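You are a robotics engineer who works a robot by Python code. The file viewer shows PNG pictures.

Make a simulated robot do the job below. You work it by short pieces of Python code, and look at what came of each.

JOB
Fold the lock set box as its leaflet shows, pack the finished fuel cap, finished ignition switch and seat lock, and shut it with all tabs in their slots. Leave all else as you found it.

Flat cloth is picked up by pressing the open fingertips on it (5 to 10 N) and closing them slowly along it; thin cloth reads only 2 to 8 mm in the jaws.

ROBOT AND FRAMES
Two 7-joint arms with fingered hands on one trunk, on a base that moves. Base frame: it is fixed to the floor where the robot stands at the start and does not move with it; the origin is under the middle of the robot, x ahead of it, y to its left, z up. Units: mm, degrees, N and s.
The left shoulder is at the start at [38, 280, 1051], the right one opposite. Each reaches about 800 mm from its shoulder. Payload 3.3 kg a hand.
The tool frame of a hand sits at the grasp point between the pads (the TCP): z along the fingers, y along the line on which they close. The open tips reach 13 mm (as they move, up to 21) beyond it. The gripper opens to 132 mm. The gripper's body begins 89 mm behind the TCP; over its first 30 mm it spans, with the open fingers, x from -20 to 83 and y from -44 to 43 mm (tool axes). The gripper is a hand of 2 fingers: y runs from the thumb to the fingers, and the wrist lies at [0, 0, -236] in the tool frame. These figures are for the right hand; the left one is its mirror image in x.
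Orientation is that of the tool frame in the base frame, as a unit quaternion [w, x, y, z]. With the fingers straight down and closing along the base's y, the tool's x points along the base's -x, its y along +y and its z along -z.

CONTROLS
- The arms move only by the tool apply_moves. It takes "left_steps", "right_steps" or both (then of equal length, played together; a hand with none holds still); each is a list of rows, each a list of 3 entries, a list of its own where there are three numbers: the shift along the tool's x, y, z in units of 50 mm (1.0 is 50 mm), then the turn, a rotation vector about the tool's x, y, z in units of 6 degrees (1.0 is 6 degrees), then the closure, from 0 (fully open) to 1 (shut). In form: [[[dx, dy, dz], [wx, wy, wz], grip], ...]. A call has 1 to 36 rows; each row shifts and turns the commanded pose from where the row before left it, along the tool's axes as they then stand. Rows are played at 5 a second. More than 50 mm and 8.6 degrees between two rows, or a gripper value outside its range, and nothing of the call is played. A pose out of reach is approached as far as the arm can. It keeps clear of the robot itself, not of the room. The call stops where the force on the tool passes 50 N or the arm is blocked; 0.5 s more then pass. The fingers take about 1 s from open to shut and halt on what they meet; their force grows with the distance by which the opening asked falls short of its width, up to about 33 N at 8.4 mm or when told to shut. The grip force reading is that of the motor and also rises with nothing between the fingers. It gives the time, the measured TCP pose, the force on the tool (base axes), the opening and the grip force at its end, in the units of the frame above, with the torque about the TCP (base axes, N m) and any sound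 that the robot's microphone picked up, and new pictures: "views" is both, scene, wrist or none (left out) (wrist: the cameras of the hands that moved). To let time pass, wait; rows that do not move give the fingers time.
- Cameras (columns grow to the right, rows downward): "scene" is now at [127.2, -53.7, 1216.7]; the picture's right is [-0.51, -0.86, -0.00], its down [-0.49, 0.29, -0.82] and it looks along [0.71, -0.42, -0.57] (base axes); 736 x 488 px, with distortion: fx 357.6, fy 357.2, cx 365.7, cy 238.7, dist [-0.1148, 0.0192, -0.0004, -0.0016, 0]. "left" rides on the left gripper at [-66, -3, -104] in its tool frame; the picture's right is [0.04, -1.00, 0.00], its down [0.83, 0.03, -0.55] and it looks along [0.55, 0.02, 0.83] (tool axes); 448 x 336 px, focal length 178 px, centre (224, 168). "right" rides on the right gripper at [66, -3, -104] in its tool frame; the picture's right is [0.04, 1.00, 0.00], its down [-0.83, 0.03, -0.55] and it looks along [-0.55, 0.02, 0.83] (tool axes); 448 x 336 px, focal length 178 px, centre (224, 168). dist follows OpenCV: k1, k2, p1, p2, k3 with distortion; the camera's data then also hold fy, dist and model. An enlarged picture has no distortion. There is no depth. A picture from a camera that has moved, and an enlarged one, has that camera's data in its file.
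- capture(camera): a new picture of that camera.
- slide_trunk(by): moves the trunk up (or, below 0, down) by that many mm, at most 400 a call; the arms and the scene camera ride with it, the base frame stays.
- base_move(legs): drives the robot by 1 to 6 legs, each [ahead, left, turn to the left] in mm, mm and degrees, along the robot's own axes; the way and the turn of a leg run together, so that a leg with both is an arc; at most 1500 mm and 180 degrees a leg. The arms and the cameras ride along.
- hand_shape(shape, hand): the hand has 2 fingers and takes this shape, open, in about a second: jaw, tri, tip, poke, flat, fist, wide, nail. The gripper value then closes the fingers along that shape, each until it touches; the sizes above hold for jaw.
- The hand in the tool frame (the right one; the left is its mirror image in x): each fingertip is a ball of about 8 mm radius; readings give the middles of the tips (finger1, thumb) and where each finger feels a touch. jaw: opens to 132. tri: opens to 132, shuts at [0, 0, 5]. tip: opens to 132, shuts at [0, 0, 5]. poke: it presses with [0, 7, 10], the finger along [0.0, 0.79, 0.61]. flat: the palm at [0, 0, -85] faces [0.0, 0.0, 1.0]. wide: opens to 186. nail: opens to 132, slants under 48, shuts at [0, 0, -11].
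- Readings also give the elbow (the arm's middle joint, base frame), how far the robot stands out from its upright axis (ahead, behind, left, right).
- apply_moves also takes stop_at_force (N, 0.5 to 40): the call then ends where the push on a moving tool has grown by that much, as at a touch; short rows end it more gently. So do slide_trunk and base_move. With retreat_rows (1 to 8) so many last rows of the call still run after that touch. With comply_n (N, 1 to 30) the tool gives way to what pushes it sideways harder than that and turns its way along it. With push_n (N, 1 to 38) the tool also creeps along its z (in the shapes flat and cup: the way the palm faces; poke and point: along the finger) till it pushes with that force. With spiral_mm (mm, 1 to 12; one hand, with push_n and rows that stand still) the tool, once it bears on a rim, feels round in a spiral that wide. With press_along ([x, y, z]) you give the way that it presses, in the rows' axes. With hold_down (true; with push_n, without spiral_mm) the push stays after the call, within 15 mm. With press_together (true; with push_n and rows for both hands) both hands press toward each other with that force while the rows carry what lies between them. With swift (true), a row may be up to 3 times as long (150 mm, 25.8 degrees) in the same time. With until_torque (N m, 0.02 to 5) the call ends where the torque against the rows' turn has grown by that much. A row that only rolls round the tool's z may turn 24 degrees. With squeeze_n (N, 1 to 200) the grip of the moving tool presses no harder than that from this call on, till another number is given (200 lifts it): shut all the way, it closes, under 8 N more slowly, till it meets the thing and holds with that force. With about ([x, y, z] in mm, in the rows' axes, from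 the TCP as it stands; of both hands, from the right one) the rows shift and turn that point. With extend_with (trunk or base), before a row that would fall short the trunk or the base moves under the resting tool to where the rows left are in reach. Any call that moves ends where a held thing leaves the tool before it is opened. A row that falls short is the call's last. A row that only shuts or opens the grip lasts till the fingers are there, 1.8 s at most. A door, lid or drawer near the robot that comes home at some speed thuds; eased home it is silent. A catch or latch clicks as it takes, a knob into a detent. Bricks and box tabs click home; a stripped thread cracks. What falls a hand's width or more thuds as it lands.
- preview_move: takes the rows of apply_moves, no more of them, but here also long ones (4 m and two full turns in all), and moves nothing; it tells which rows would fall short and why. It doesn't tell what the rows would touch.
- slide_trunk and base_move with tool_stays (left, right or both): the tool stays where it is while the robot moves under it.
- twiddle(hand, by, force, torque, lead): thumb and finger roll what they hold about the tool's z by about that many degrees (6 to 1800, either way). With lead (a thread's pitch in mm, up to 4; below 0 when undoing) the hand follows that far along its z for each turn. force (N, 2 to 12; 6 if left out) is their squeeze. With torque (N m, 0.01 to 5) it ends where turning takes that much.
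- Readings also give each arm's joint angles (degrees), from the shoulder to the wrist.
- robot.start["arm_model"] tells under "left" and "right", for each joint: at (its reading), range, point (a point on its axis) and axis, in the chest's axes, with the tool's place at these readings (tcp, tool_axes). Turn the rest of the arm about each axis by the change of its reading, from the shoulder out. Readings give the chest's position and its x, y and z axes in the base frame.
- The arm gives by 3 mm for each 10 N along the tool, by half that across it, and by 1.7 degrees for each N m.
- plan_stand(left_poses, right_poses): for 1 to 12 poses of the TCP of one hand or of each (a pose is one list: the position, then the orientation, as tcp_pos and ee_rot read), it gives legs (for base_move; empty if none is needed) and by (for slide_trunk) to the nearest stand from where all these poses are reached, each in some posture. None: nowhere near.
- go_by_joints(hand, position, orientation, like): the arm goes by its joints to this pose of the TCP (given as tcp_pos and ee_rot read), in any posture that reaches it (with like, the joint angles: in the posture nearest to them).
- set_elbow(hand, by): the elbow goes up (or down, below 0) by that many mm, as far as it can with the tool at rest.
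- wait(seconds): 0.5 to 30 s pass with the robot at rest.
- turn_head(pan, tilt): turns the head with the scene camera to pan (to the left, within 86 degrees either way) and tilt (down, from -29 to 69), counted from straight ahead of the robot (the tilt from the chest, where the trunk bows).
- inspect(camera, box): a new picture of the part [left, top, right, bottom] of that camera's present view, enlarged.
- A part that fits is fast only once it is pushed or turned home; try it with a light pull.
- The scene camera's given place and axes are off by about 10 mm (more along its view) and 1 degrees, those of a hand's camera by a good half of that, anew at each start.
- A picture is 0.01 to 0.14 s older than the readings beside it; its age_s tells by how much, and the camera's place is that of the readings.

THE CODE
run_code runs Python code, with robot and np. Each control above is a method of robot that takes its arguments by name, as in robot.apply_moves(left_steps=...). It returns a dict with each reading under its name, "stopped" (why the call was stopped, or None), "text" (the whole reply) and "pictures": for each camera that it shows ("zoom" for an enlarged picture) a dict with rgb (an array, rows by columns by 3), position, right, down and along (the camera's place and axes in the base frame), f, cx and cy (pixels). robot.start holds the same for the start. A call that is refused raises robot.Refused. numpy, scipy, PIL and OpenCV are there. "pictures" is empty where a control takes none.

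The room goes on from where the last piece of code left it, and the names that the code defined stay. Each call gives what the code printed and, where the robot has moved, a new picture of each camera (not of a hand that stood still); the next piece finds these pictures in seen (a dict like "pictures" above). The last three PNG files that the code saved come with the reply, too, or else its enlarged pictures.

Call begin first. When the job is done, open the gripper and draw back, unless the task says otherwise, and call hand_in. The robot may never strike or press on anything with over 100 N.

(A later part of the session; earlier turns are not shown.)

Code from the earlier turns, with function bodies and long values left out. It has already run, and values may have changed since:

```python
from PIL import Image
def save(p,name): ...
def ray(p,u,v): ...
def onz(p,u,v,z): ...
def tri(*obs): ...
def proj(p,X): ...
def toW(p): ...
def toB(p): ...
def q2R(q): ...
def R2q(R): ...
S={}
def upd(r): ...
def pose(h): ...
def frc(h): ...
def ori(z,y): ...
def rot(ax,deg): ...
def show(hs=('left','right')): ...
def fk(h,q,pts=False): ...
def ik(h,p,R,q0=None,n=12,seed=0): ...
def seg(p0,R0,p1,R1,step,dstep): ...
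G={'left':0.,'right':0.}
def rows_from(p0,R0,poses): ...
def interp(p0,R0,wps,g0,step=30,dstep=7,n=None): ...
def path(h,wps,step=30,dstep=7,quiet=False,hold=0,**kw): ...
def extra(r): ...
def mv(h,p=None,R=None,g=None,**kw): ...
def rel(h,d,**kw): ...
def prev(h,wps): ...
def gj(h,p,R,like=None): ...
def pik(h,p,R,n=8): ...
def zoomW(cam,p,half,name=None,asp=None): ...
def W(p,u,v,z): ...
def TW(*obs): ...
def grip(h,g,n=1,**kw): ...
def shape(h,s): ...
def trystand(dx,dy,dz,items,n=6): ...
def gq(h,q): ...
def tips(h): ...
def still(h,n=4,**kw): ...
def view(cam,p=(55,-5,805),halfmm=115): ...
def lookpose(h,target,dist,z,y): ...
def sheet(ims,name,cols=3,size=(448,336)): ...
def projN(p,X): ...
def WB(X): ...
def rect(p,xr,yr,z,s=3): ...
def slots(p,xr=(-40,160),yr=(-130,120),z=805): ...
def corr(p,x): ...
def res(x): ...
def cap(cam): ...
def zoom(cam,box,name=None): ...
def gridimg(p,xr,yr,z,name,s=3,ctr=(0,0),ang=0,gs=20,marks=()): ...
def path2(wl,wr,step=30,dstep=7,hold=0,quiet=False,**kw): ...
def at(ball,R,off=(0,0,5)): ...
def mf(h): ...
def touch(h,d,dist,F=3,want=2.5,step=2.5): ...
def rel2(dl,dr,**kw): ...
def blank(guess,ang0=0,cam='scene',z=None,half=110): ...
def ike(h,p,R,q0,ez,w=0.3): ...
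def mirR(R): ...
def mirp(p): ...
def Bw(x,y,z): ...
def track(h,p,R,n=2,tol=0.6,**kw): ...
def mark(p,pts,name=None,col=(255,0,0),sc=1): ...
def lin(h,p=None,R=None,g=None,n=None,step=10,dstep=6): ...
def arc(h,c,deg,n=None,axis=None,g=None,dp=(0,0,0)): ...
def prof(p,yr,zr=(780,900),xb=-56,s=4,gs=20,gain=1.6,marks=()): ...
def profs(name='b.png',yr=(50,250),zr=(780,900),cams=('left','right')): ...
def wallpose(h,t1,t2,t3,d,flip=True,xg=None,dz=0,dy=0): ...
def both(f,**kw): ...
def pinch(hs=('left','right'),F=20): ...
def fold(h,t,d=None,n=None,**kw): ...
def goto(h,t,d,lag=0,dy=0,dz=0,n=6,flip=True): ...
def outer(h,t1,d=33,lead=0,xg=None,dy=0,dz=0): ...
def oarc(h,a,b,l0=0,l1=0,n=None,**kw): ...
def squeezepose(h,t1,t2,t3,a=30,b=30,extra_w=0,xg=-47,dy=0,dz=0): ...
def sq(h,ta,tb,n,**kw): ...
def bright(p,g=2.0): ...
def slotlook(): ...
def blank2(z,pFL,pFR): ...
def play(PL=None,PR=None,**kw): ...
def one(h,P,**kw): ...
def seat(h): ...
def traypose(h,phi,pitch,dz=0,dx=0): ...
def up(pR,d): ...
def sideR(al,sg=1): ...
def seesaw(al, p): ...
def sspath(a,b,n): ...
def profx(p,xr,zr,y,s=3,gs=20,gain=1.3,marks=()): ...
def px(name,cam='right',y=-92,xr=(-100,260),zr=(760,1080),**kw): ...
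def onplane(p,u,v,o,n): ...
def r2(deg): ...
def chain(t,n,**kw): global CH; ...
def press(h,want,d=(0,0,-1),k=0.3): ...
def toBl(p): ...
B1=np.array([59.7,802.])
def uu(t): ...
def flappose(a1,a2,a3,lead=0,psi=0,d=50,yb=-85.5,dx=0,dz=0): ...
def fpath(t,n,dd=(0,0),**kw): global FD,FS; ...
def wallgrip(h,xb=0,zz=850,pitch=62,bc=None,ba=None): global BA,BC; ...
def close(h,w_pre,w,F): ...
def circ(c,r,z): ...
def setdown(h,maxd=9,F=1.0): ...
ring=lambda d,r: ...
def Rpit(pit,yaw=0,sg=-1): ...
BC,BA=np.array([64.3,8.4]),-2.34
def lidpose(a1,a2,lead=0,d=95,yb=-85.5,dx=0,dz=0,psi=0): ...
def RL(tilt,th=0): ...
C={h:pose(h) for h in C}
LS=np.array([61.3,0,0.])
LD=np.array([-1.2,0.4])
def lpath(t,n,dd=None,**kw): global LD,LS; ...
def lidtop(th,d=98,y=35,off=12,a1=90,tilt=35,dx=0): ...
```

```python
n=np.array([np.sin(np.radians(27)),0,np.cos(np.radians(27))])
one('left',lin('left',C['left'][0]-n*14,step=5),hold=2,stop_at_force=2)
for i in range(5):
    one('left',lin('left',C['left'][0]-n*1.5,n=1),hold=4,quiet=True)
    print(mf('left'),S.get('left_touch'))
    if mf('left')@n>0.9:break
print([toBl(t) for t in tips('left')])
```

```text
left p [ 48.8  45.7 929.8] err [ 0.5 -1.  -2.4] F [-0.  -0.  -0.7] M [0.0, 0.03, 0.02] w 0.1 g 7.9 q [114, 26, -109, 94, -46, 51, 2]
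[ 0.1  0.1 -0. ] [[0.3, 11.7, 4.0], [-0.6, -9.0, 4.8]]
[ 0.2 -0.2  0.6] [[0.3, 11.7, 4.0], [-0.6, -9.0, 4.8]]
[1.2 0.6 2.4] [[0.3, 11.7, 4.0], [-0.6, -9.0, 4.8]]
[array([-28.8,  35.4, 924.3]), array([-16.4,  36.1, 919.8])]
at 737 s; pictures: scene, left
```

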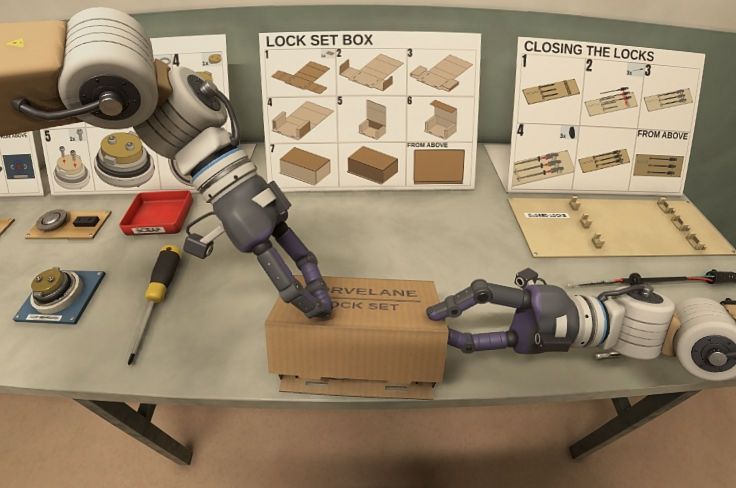

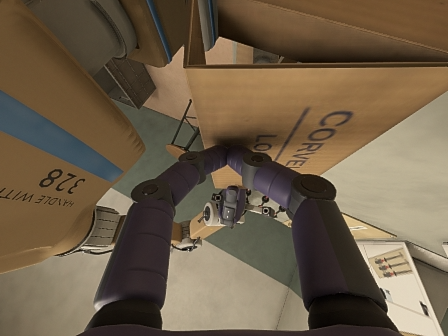

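```python
one('right',lin('right',g=1-16/132,n=2),hold=6)
print('left',mf('left'))
one('right',lin('right',C['right'][0]-C['right'][1][:,2]*50,step=7),hold=3,stop_at_force=4)
print('left',mf('left'))
px('a.png',y=-88,xr=(-40,220),zr=(780,1040))
z=zoomW('scene',Bw(-60,0,830),100,'b.png')
```

```text
right p [ 38.9 -81.7 909. ] err [ 2.  -1.1 -2.3] F [-0.3  0.3 -0.5] M [0.03, 0.02, 0.02] w 16.4 g 0.1 q [75, 56, -112, 115, 16, 30, -105]
left [0.8 0.6 1.4]
right p [  36.7 -131.9  909.7] err [ 1.8 -1.4 -1.6] F [-0.2  0.1 -0.1] M [0.01, 0.03, 0.02] w 16.4 g 0.1 q [75, 64, -112, 114, 15, 39, -105]
left [0.4 0.5 1.1]
at 743 s; pictures: scene, right, a.png, b.png
```

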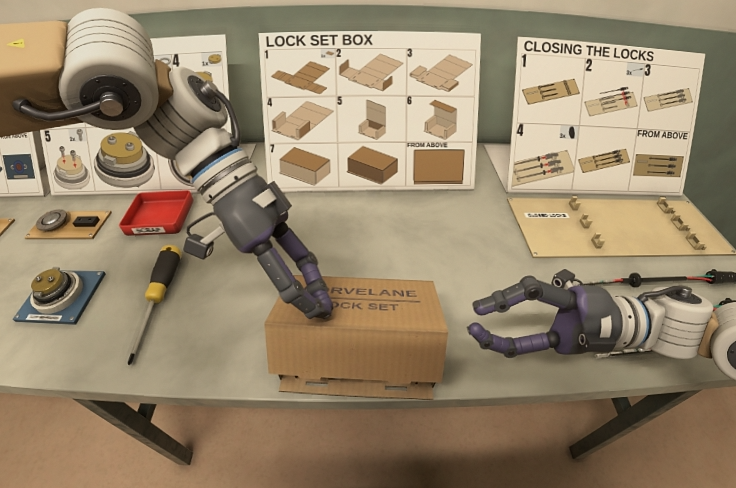

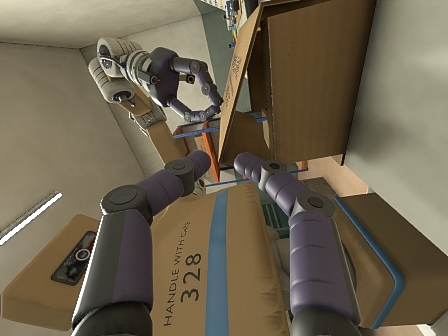

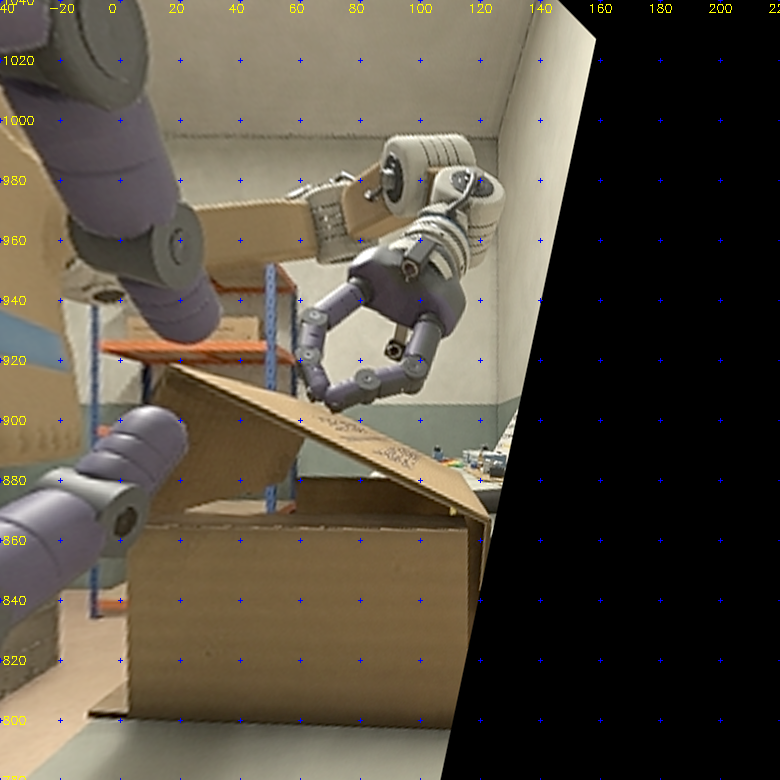

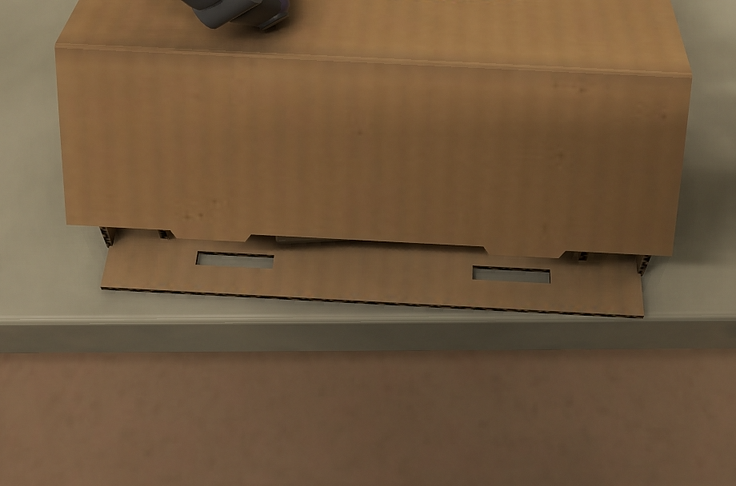

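```python
eL=C['left'][0]-lidtop(26)[0];print(eL)
TH=26
def lidgo(th,n,dx=0,**kw):
    global TH,DX
    P=[]
    for i in range(1,n+1):
        t=TH+(th-TH)*i/n;p,R=lidtop(t,dx=DX+(dx-DX)*i/n);P.append((p+eL,R,G['left']))
    TH,DX=th,dx
    r=one('left',P,hold=3,**kw);print([toBl(t) for t in tips('left')]);return r
DX=0
lidgo(16,5,dx=-1)
lidgo(8,5,dx=-1.5)
z=zoomW('scene',Bw(-60,0,830),100,'b.png')
zr=zoomW('right',Bw(-45,-96,835),75)
Image.fromarray(profx(zr,(-30,70),(790,890),-85.5,s=7,gs=10)).save('a.png')
```

```text
[ 1.7 -0.4  2.7]
left p [ 36.5  47.3 909.2] err [-0.   0.2 -4. ] F [ 0.5 -0.4  1.2] M [0.03, -0.01, 0.01] w 0.1 g 7.8 q [114, 32, -107, 108, -44, 35, 3]
[array([-37.6,  35. , 907. ]), array([-24.6,  35.7, 904.9])]
left p [ 30.9  47.6 896.6] err [-0.   0.3 -3.7] F [ 0.7 -0.7  2.1] M [-0.06, -0.04, -0.02] w 0.1 g 7.7 q [114, 34, -107, 116, -42, 24, 3]
[array([-42.8,  35.1, 893.3]), array([-29.6,  35.8, 893. ])]
at 747 s; pictures: scene, left, b.png, a.png
```

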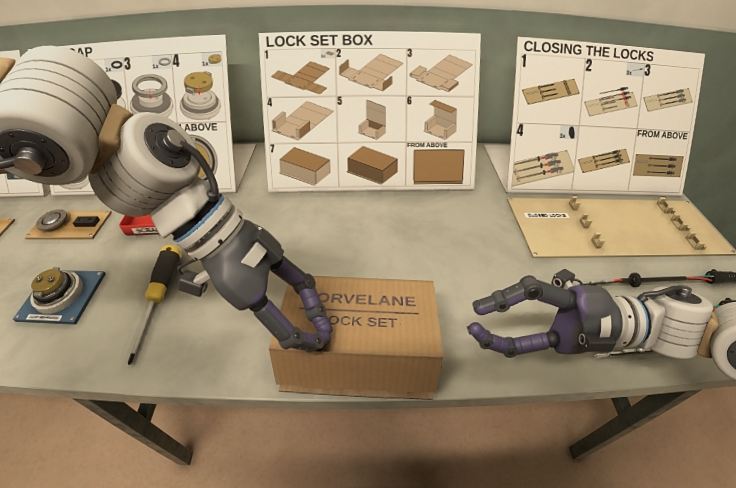

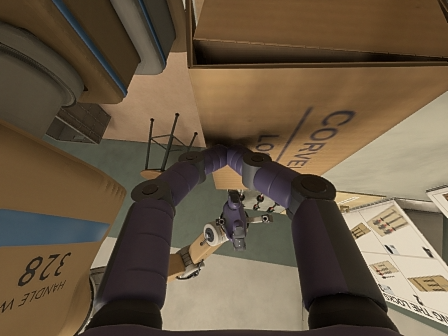

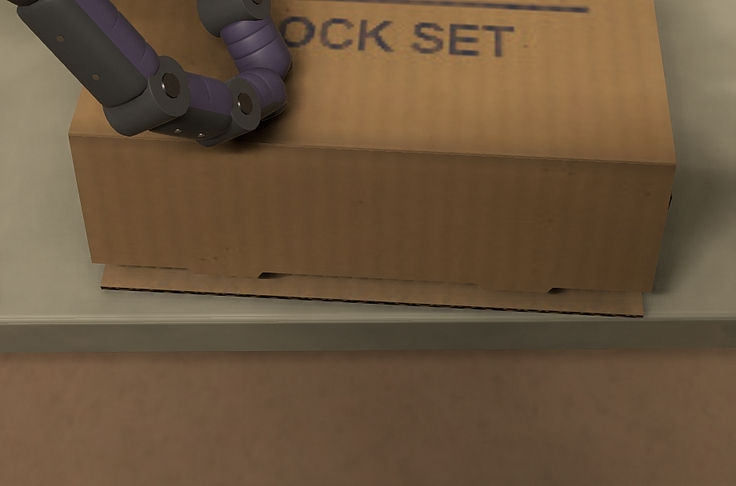

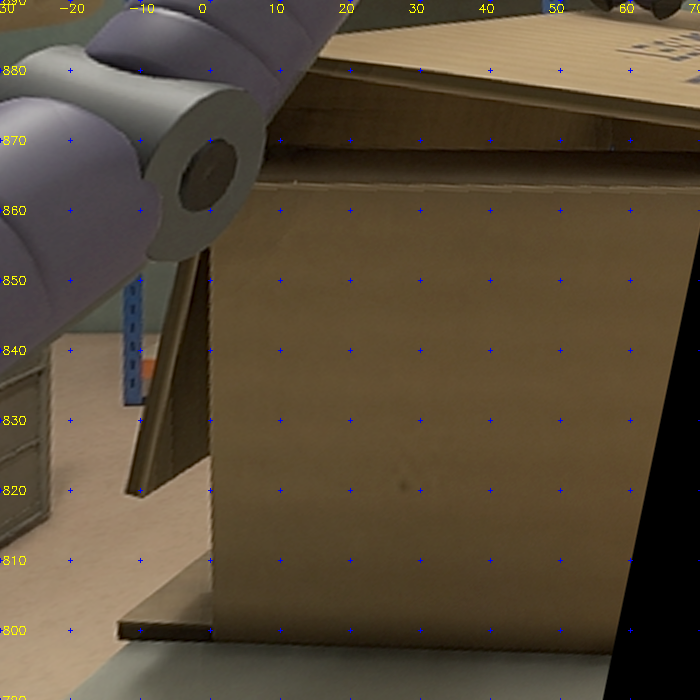

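```python
lidgo(4,4,dx=-5)
z=zoomW('scene',Bw(-60,0,830),100,'b.png')
zr=zoomW('right',Bw(-45,-96,835),75)
Image.fromarray(profx(zr,(-30,70),(790,890),-85.5,s=7,gs=10)).save('a.png')
px('c.png',y=-88,xr=(-40,160),zr=(780,920),s=4)
```

```text
left p [ 25.7  48.3 890.8] err [ 0.1  0.8 -2.8] F [2.5 0.3 4.9] M [-0.05, -0.05, 0.0] w 0.1 g 8.2 q [113, 36, -107, 122, -42, 17, 3]
[array([-47.8,  35.6, 886.9]), array([-34.6,  36.3, 887.6])]
at 748 s; pictures: scene, left, b.png, a.png, c.png
```

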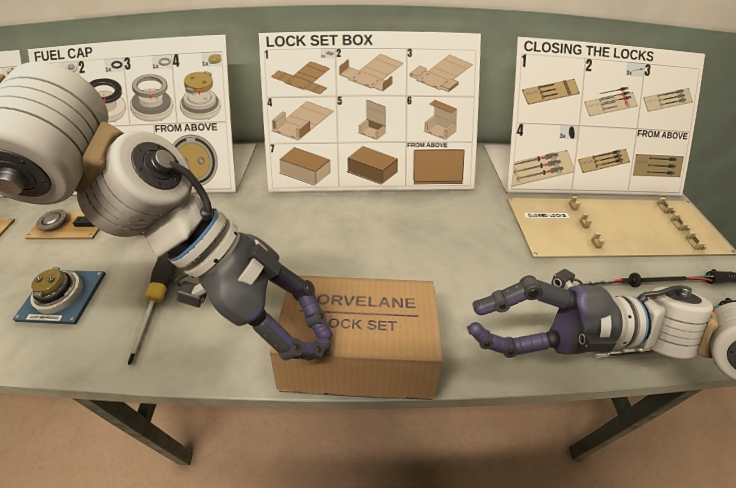

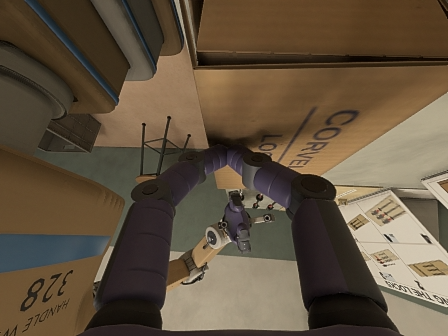

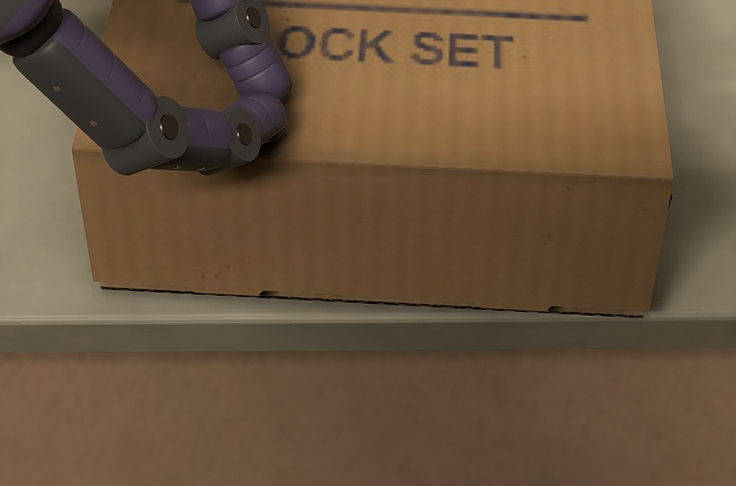

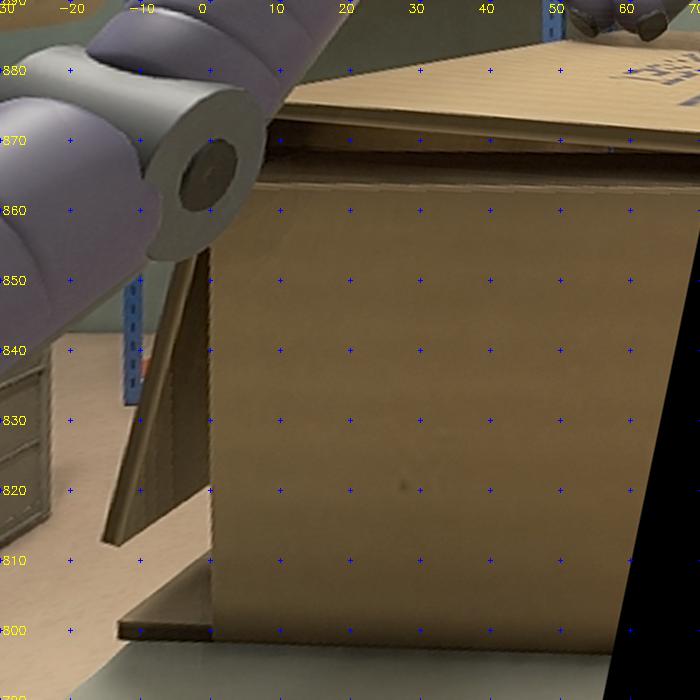

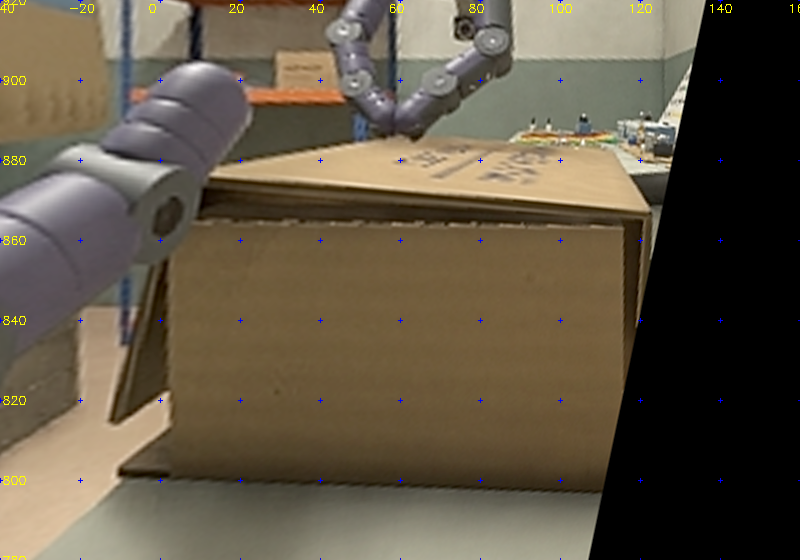

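```python
a=zoom('left',[160,0,260,75],'a.png')
b=zoom('left',[348,0,448,75],'b.png')
c=zoom('right',[230,0,330,75],'c.png')
print(a['position'],toBl(toW(a['position'])),toBl(toW(c['position'])))
```

```text
[ 595.8 -212.3  939. ] [-38.7 150.5 939. ] [  44.5 -244.2  894.3]
at 748 s; pictures: a.png, b.png, c.png
```

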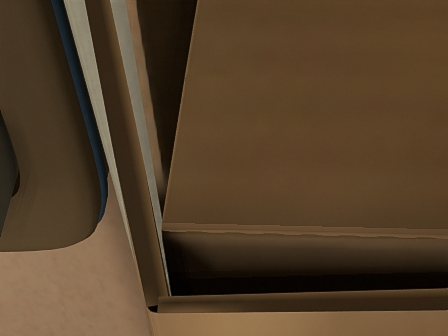

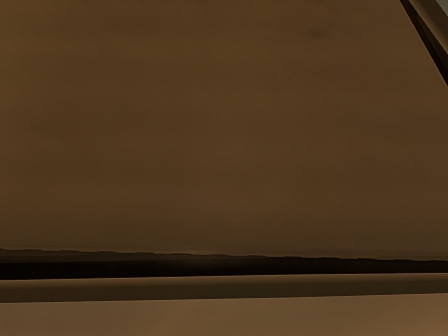

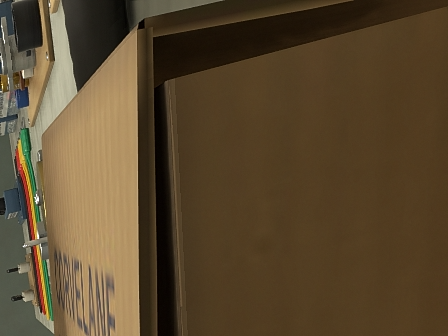

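```python
def Rpush(yaw,pit):
    a,b=np.radians(yaw),np.radians(pit)
    return rot([0,0,1],BA)@ori([np.cos(b)*np.cos(a),np.cos(b)*np.sin(a),-np.sin(b)],[0,0,-1])
qr=np.array(S['right_joint angles']);print(toW(np.array(S['right_elbow'])))
for yaw,pit in [(65,45),(70,40),(75,35),(75,45)]:
    R=Rpush(yaw,pit)
    for p in (Bw(-100,-130,880),Bw(-90,-45,830),Bw(-70,-45,828)):
        q,e=ike('right',at(p,R),R,qr,1080);print(yaw,pit,np.round(q),round(e,1))
print(Rpush(70,40))
```

```text
[-125.5 -545.3 1044.7]
65 45 [ 131.   43. -146.  144.   -8.   -8.  -76.] 51.6
65 45 [ 110.   17. -130.  144.  -16.  -46.  -59.] 10.1
65 45 [  90.   28. -102.  144.  -47.  -45.  -57.] 0.1
70 40 [ 122.   56. -143.  144.   -9.   -6.  -93.] 42.8
70 40 [  96.   33. -123.  144.  -12.  -43.  -86.] 5.7
70 40 [  87.   38. -108.  142.  -25.  -40.  -84.] 0.1
75 35 [ 111.   65. -135.  144.  -10.   -3. -105.] 30.0
75 35 [  84.   43. -116.  143.   -9.  -36. -104.] 0.1
75 35 [  85.   44. -114.  139.  -11.  -31. -102.] 0.1
75 45 [ 129.   49. -142.  144.  -13.   -4.  -85.] 33.1
75 45 [  89.   34. -101.  143.  -41.  -35.  -72.] 0.1
75 45 [  88.   35. -100.  139.  -40.  -31.  -77.] 0.1
[[ 0.9 -0.2  0.3]
 [-0.4 -0.6  0.7]
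 [ 0.  -0.8 -0.6]]
at 748 s; pictures: none, as the robot has not moved
```

```python
R=Rpush(78,30)
for p,RR in ((Bw(-50,-135,885),Rpush(88,12)),(Bw(-92,-115,850),Rpush(85,20)),(Bw(-95,-80,842),Rpush(80,26)),(Bw(-90,-52,834),R),(Bw(-70,-52,833),R)):
    q,e=ike('right',at(p,RR),RR,qr,1080);print(np.round(q),round(e,1))
keys=[(at(p,RR),RR,1.0) for p,RR in ((Bw(-50,-135,885),Rpush(88,12)),(Bw(-92,-115,852),Rpush(85,20)),(Bw(-95,-80,842),Rpush(80,26)),(Bw(-92,-52,834),R))]
P=interp(*C['right'],keys,G['right'],10,6,None);print(len(P))
print(robot.preview_move(right_steps=rows_from(*C['right'],P))['text'])
```

```text
[  71.   71. -102.  125.   -4.   26. -124.] 0.0
[  69.   70. -105.  136.   -6.    7. -128.] 0.1
[  76.   60. -114.  141.   -2.  -15. -123.] 0.1
[  81.   49. -118.  141.   -1.  -26. -115.] 0.1
[  82.   49. -116.  138.   -4.  -22. -113.] 0.1
17
every row is in reach
right fingertips at the last pose, as now bent (base frame): [[473.0, -391.0, 819.0], [482.0, -377.0, 848.0]]
at 748 s; pictures: scene
```

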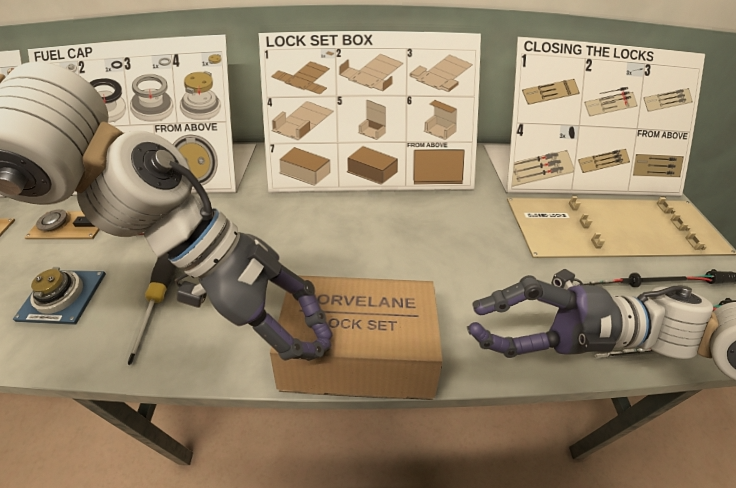

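```python
one('right',P,hold=3,squeeze_n=8,stop_at_force=4)
print([toBl(t) for t in tips('right')],mf('left'))
z=zoomW('scene',Bw(-60,-10,830),100,'b.png')
Image.fromarray(cap('right')['rgb']).resize((896,672)).save('a.png')
```

```text
right p [-30.1 -43.9 834.6] err [ 0.7  0.1 -1.9] F [0.  0.2 0.1] M [-0.02, -0.01, 0.04] w 0.0 g 7.9 q [80, 49, -118, 141, 0, -27, -117]
[array([-92.5, -55.3, 826.6]), array([-91. , -49.3, 835.6])] [ 1.3 -1.   3.7]
at 756 s; pictures: scene, right, b.png, a.png
```

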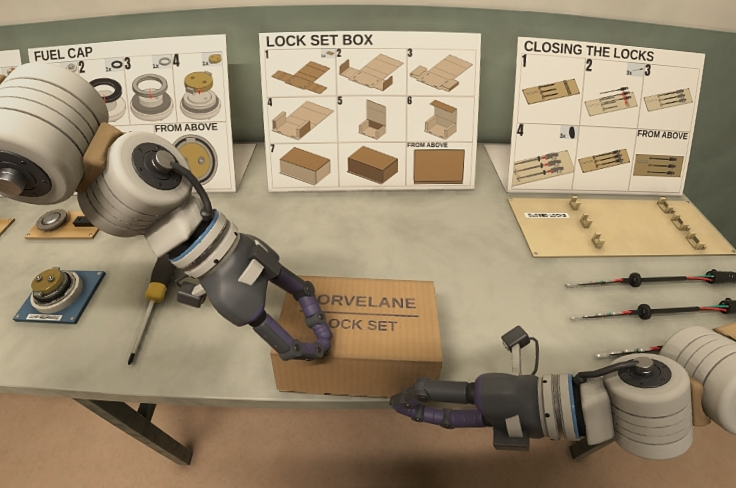

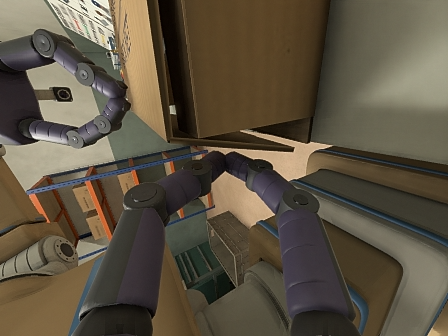

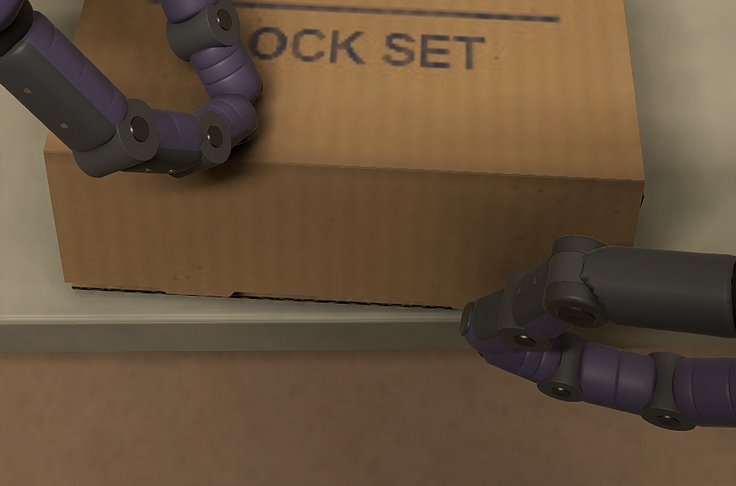

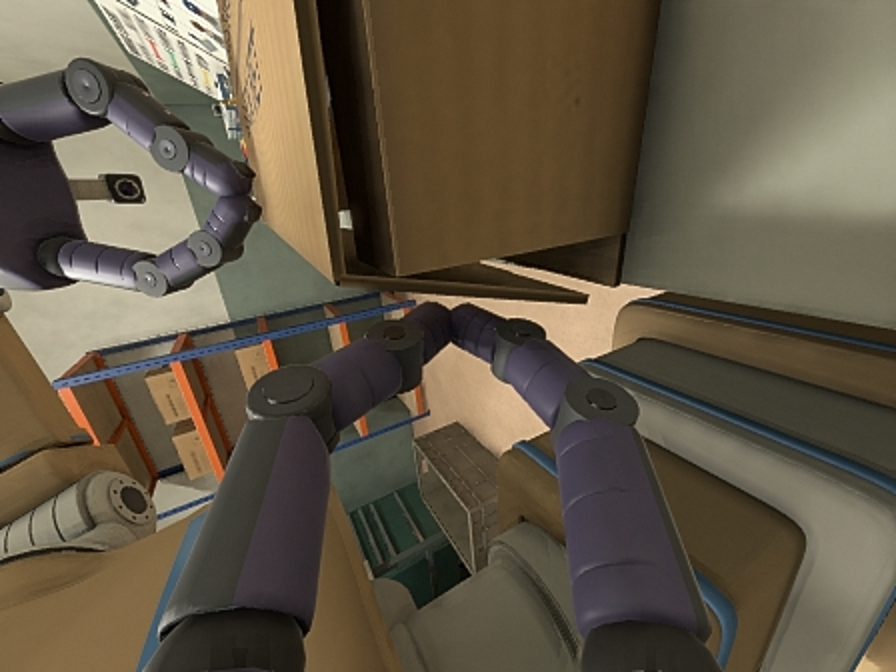

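```python
ex=rot([0,0,1],BA)@np.array([1.,0,0])
def side(name='a.png'):
    zr=zoomW('right',Bw(-58,-96,835),85)
    Image.fromarray(profx(zr,(-30,50),(790,890),-85.5,s=7,gs=10)).save(name)
one('right',lin('right',C['right'][0]+ex*12,step=3),hold=3,stop_at_force=3)
for i in range(3):
    one('right',lin('right',C['right'][0]+ex*2,n=1),hold=4,quiet=True)
    print(np.round([toBl(t)[0] for t in tips('right')],1),mf('right'),mf('left'))
    if mf('right')[0]<-4:break
side()
z=zoomW('scene',Bw(-60,0,830),100,'b.png')
```

```text
right p [-17.3 -44.6 835.2] err [ 1.6 -0.1 -1.3] F [-0.7 -0.2 -0. ] M [-0.01, 0.01, 0.0] w 0.0 g 8.3 q [82, 49, -117, 139, -2, -24, -115]
[-76.  -74.5] [-1.1  0.1 -0. ] [ 0.7 -1.   3.6]
[-75.  -73.4] [-1.5 -0.5 -0.2] [ 0.2 -0.6  3.9]
[-71.6 -71.4] [-1.9  0.1 -0.2] [-0.2 -1.1  3.8]
at 761 s; pictures: scene, right, a.png, b.png
```

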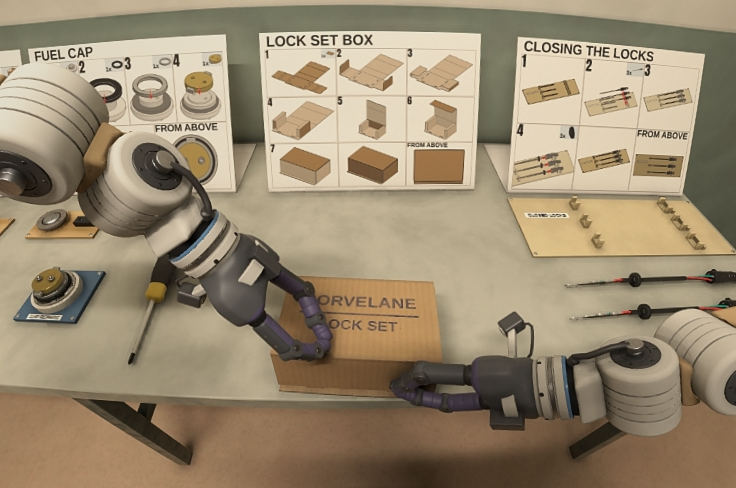

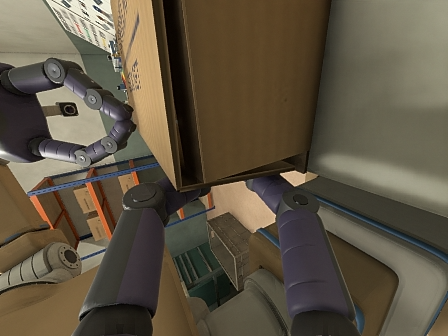

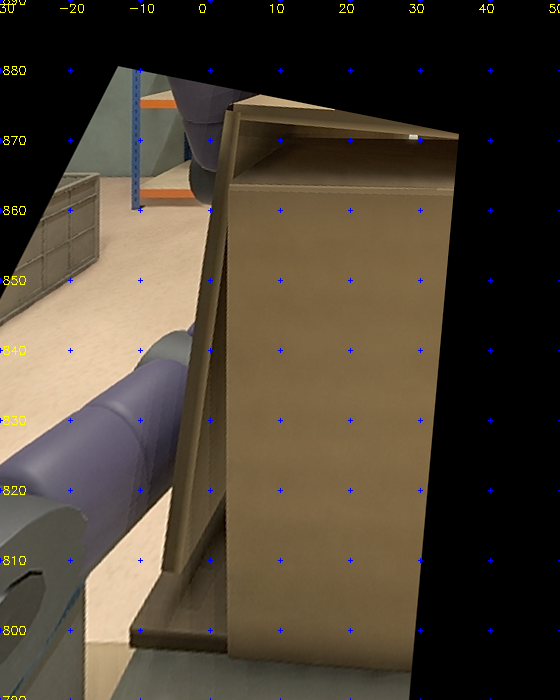

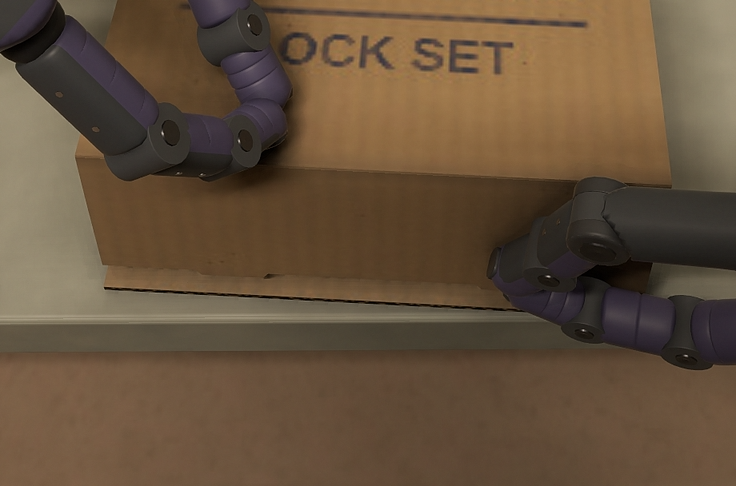

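```python
one('right',lin('right',C['right'][0]+ex*2,n=1),hold=4,quiet=True)
print(np.round([toBl(t)[0] for t in tips('right')],1),mf('right'),mf('left'))
one('left',lin('left',C['left'][0]+[-0.5,0,-3],n=2),hold=4)
print(np.round([toBl(t)[0] for t in tips('right')],1),mf('right'),mf('left'))
side()
z=zoomW('scene',Bw(-60,30,810),50,'b.png')
```

```text
[-69.9 -69.3] [-2.4  0.4  0. ] [-0.6 -1.3  3.7]
left p [ 24.7  48.4 889.3] err [-0.4  0.9 -1.3] F [0.5 0.1 7.4] M [-0.04, -0.0, -0.01] w 0.1 g 8.5 q [113, 36, -107, 122, -42, 17, 2]
[-69.8 -69.2] [-1.7  0.3  0.3] [0.5 0.1 7.4]
at 763 s; pictures: scene, a.png, b.png
```

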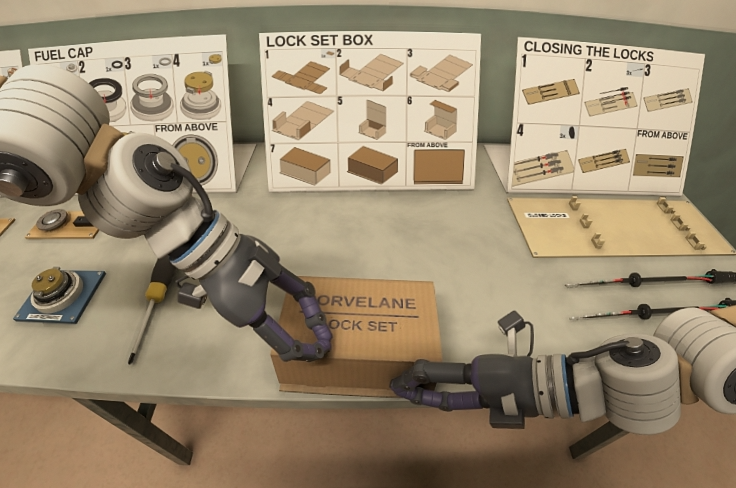

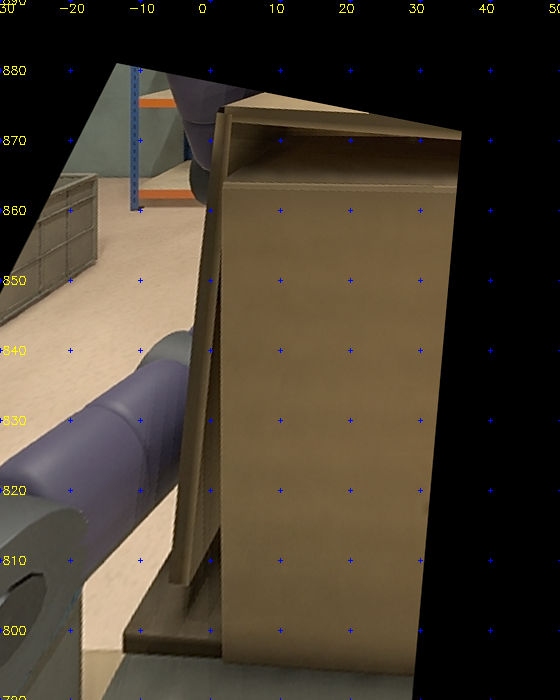

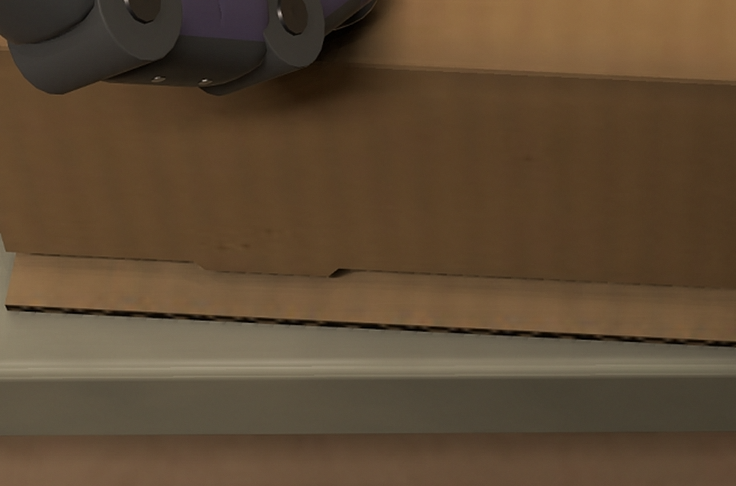

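```python
one('right',lin('right',C['right'][0]+ex*2,n=1),hold=4,quiet=True)
print(np.round([toBl(t)[0] for t in tips('right')],1),mf('right'),mf('left'))
side()
z=zoomW('scene',Bw(-60,30,810),50,'b.png')
zl=zoom('left',[150,0,270,90],'c.png')
```

```text
[-69.  -68.9] [-2.7 -0.1 -0.2] [-0.3  0.2  6.9]
at 764 s; pictures: scene, a.png, b.png, c.png
```

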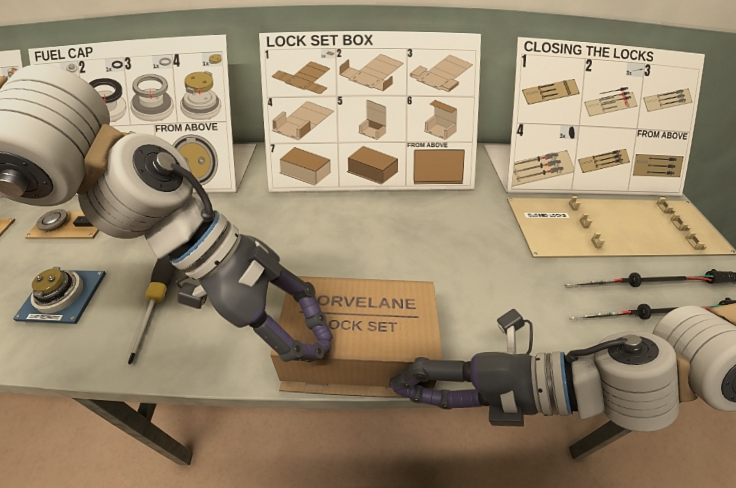

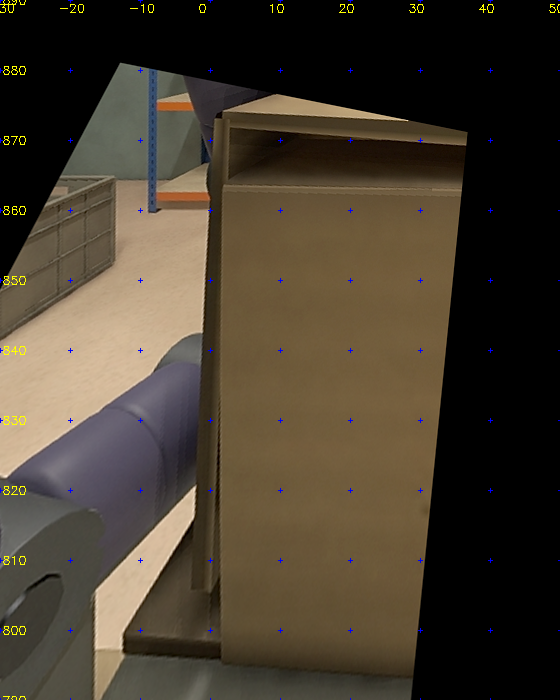

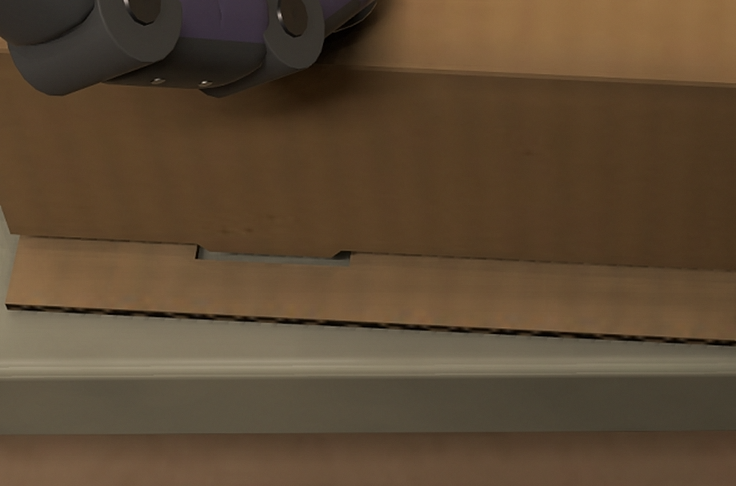

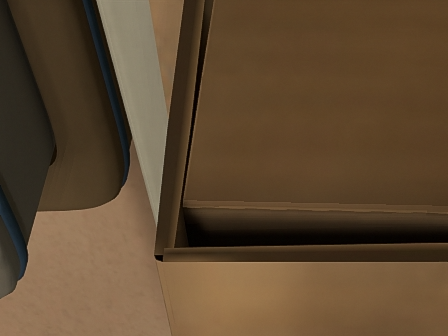

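```python
for i in range(8):
    r=one('left',lin('left',C['left'][0]+[0,0,-1.5],n=1),hold=4,quiet=True)
    print(i,np.round(pose('left')[0],1),mf('left'),mf('right'),[l for l in r['text'].split('\n') if 'heard' in l])
    if mf('left')[2]>17:break
side()
z=zoomW('scene',Bw(-60,30,810),50,'b.png')
```

```text
0 [ 25.2  47.6 884.6] [-0.3 -0.5  4.7] [-0.9 -0.1 -0.2] []
   > heard: click, click
1 [ 24.7  49.5 884.6] [0.2 0.3 5.3] [-0.4 -0.2 -0.1] ['heard: click, click']
2 [ 26.4  49.2 885.3] [0.1 0.5 7.8] [-0.3 -0.1  0. ] []
3 [ 25.1  48.1 883.5] [ 0.2  0.7 10.3] [-0.4  0.1  0. ] []
4 [ 24.9  48.2 883.5] [ 0.7 -0.8 11.3] [-0.5  0.2 -0.3] []
5 [ 25.1  48.1 883.3] [ 0.8 -0.7 16.4] [-0.4  0.1  0.3] []
6 [ 25.1  48.1 883.3] [ 0.8 -0.4 18.8] [-0.2  0.2 -0.1] []
at 772 s; pictures: scene, left, a.png, b.png
```

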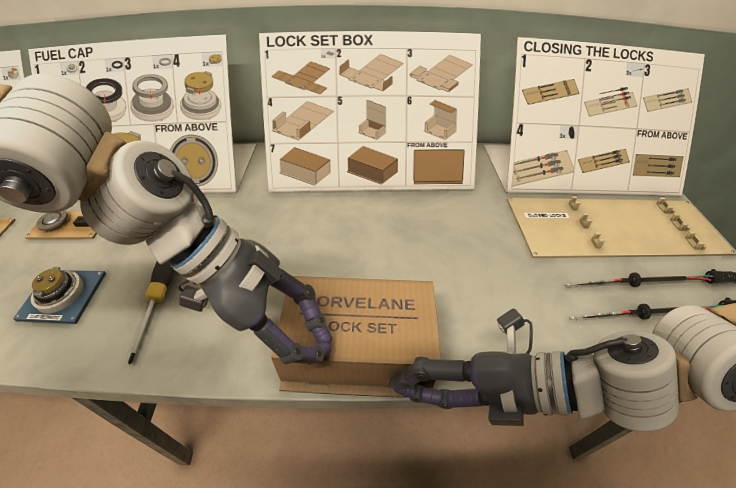

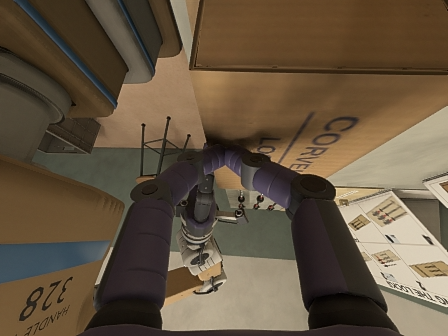

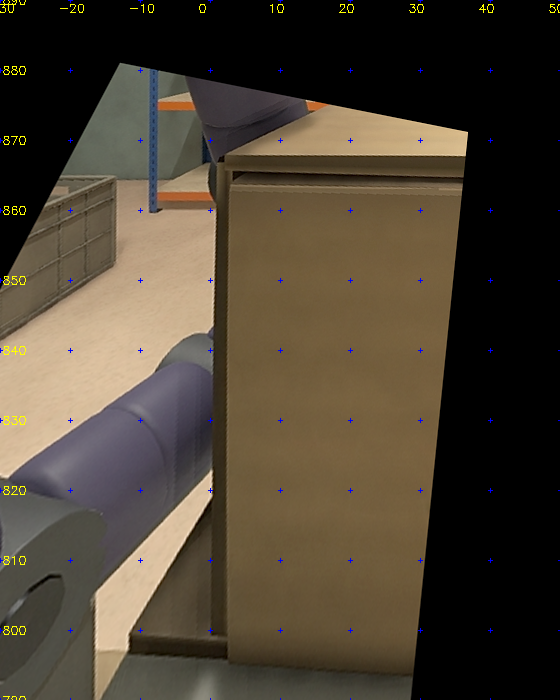

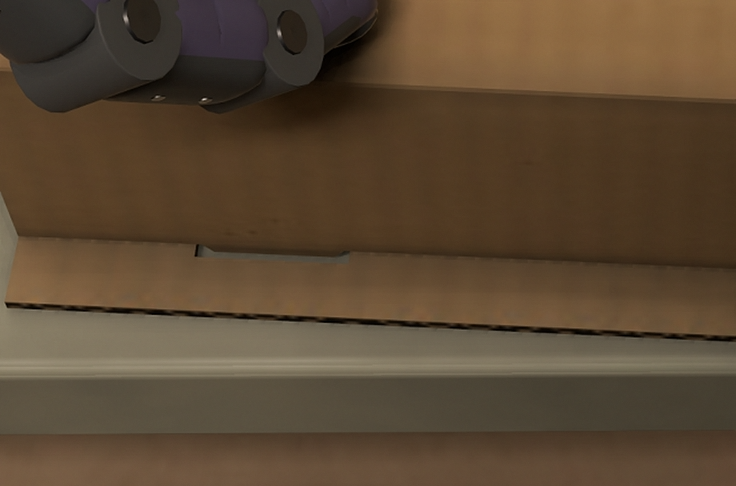

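```python
one('right',lin('right',C['right'][0]-ex*14,step=4),hold=2)
one('left',lin('left',C['left'][0]+[0,0,12],step=2),hold=4)
one('left',lin('left',C['left'][0]+[0,10,25],step=8),hold=4)
r=upd(robot.wait(seconds=3));extra(r)
side()
z=zoomW('scene',Bw(-40,0,830),110,'b.png')
```

```text
right p [-20.5 -44.7 834.4] err [ 2.3 -0.4 -2.1] F [-0.8  0.3  0. ] M [0.01, -0.01, 0.0] w 0.0 g 7.8 q [82, 48, -119, 140, 0, -25, -115]
left p [ 24.2  48.6 886.5] err [-1.   1.1 -5.6] F [-0.1 -0.3  0. ] M [0.01, 0.03, -0.02] w 0.1 g 8.3 q [112, 35, -107, 122, -42, 16, 2]
left p [ 25.3  59.  912.7] err [ 0.2  1.5 -4.4] F [0.  0.  0.1] M [0.0, -0.01, -0.01] w 0.1 g 7.2 q [116, 38, -105, 122, -44, 20, 4]
at 781 s; pictures: scene, right, left, a.png, b.png
```

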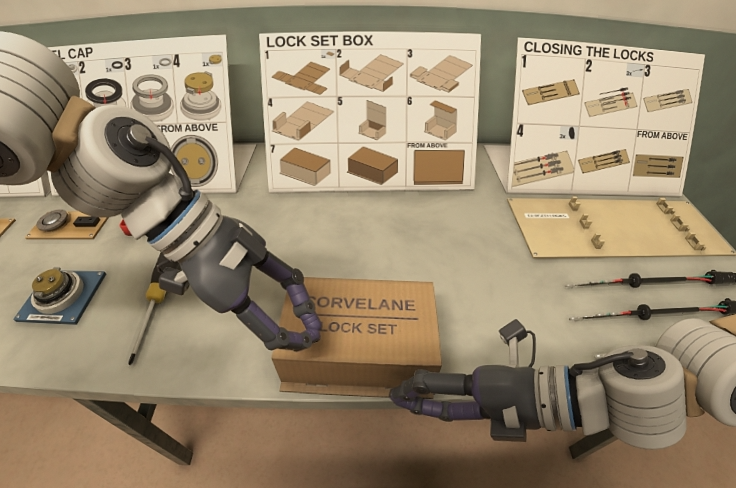

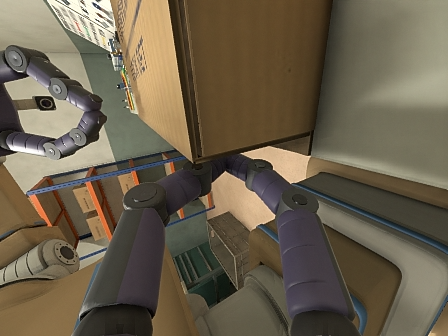

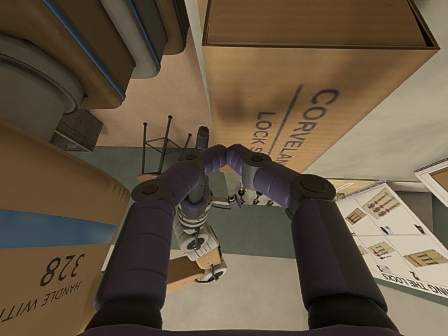

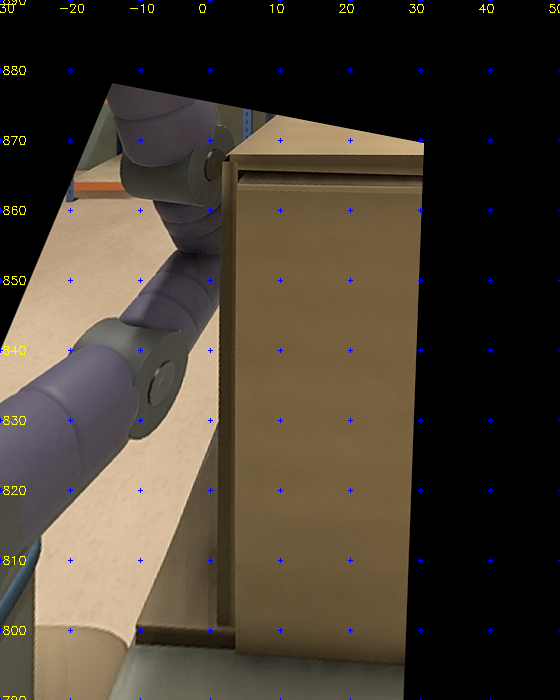

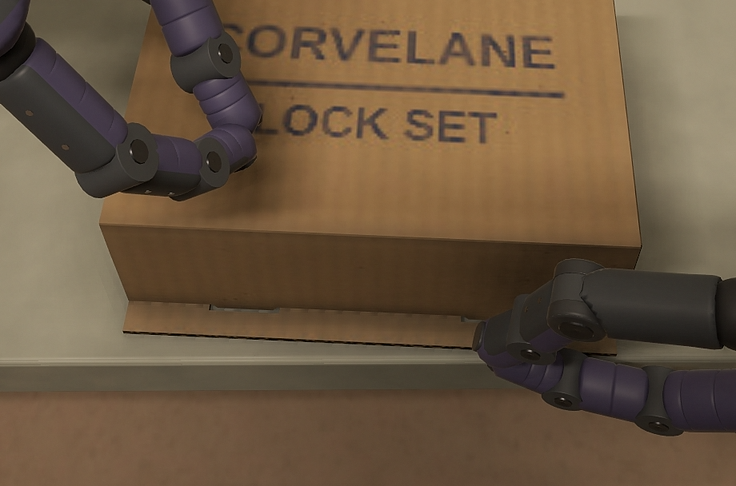

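```python
keys=[(at(p,RR),RR,1.0) for p,RR in ((Bw(-95,-80,845),Rpush(80,26)),(Bw(-92,-120,860),Rpush(85,20)),(Bw(-50,-150,910),Rpush(88,12)),(Bw(-10,-190,990),Rpush(88,12)))]
one('right',interp(*C['right'],keys,G['right'],12,6,None),hold=1)
one('left',lin('left',np.array([60,170,990.]),RL(30),step=14),hold=1)
play(lin('left',g=0,n=2),lin('right',g=0,n=2),hold=6,squeeze_n=200)
r=upd(robot.wait(seconds=10));extra(r)
z=zoomW('scene',Bw(-30,0,830),110,'a.png')
z=zoomW('scene',Bw(-60,0,808),75,'b.png')
Image.fromarray(np.asarray(robot.start['pictures']['scene']['rgb']).astype(np.uint8)).save('c.png')
```

```text
right p [  49.2 -187.   988.3] err [ 3.  -1.1 -2.7] F [-0.6  0.4  0.4] M [-0.01, 0.02, 0.03] w 0.0 g 7.7 q [98, 79, -105, 122, -10, 40, -108]
left p [ 61.9 169.7 985.5] err [ 1.9 -0.3 -4.5] F [-0.2  0.3  0.3] M [-0.02, -0.04, -0.01] w 0.1 g 8.4 q [132, 49, -108, 114, -58, 39, -14]
left p [ 61.8 169.5 985.2] err [ 1.8 -0.5 -4.8] F [-0. -0. -0.] M [-0.01, 0.01, 0.02] w 130.8 g 0.1 q [132, 49, -108, 114, -58, 39, -14]
right p [  49.  -186.7  988.2] err [ 2.8 -0.8 -2.8] F [ 0.1 -0.1 -0. ] M [0.02, -0.06, -0.01] w 131.4 g 0.1 q [97, 79, -105, 122, -10, 40, -108]
at 801 s; pictures: scene, right, left, a.png, b.png, c.png
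```

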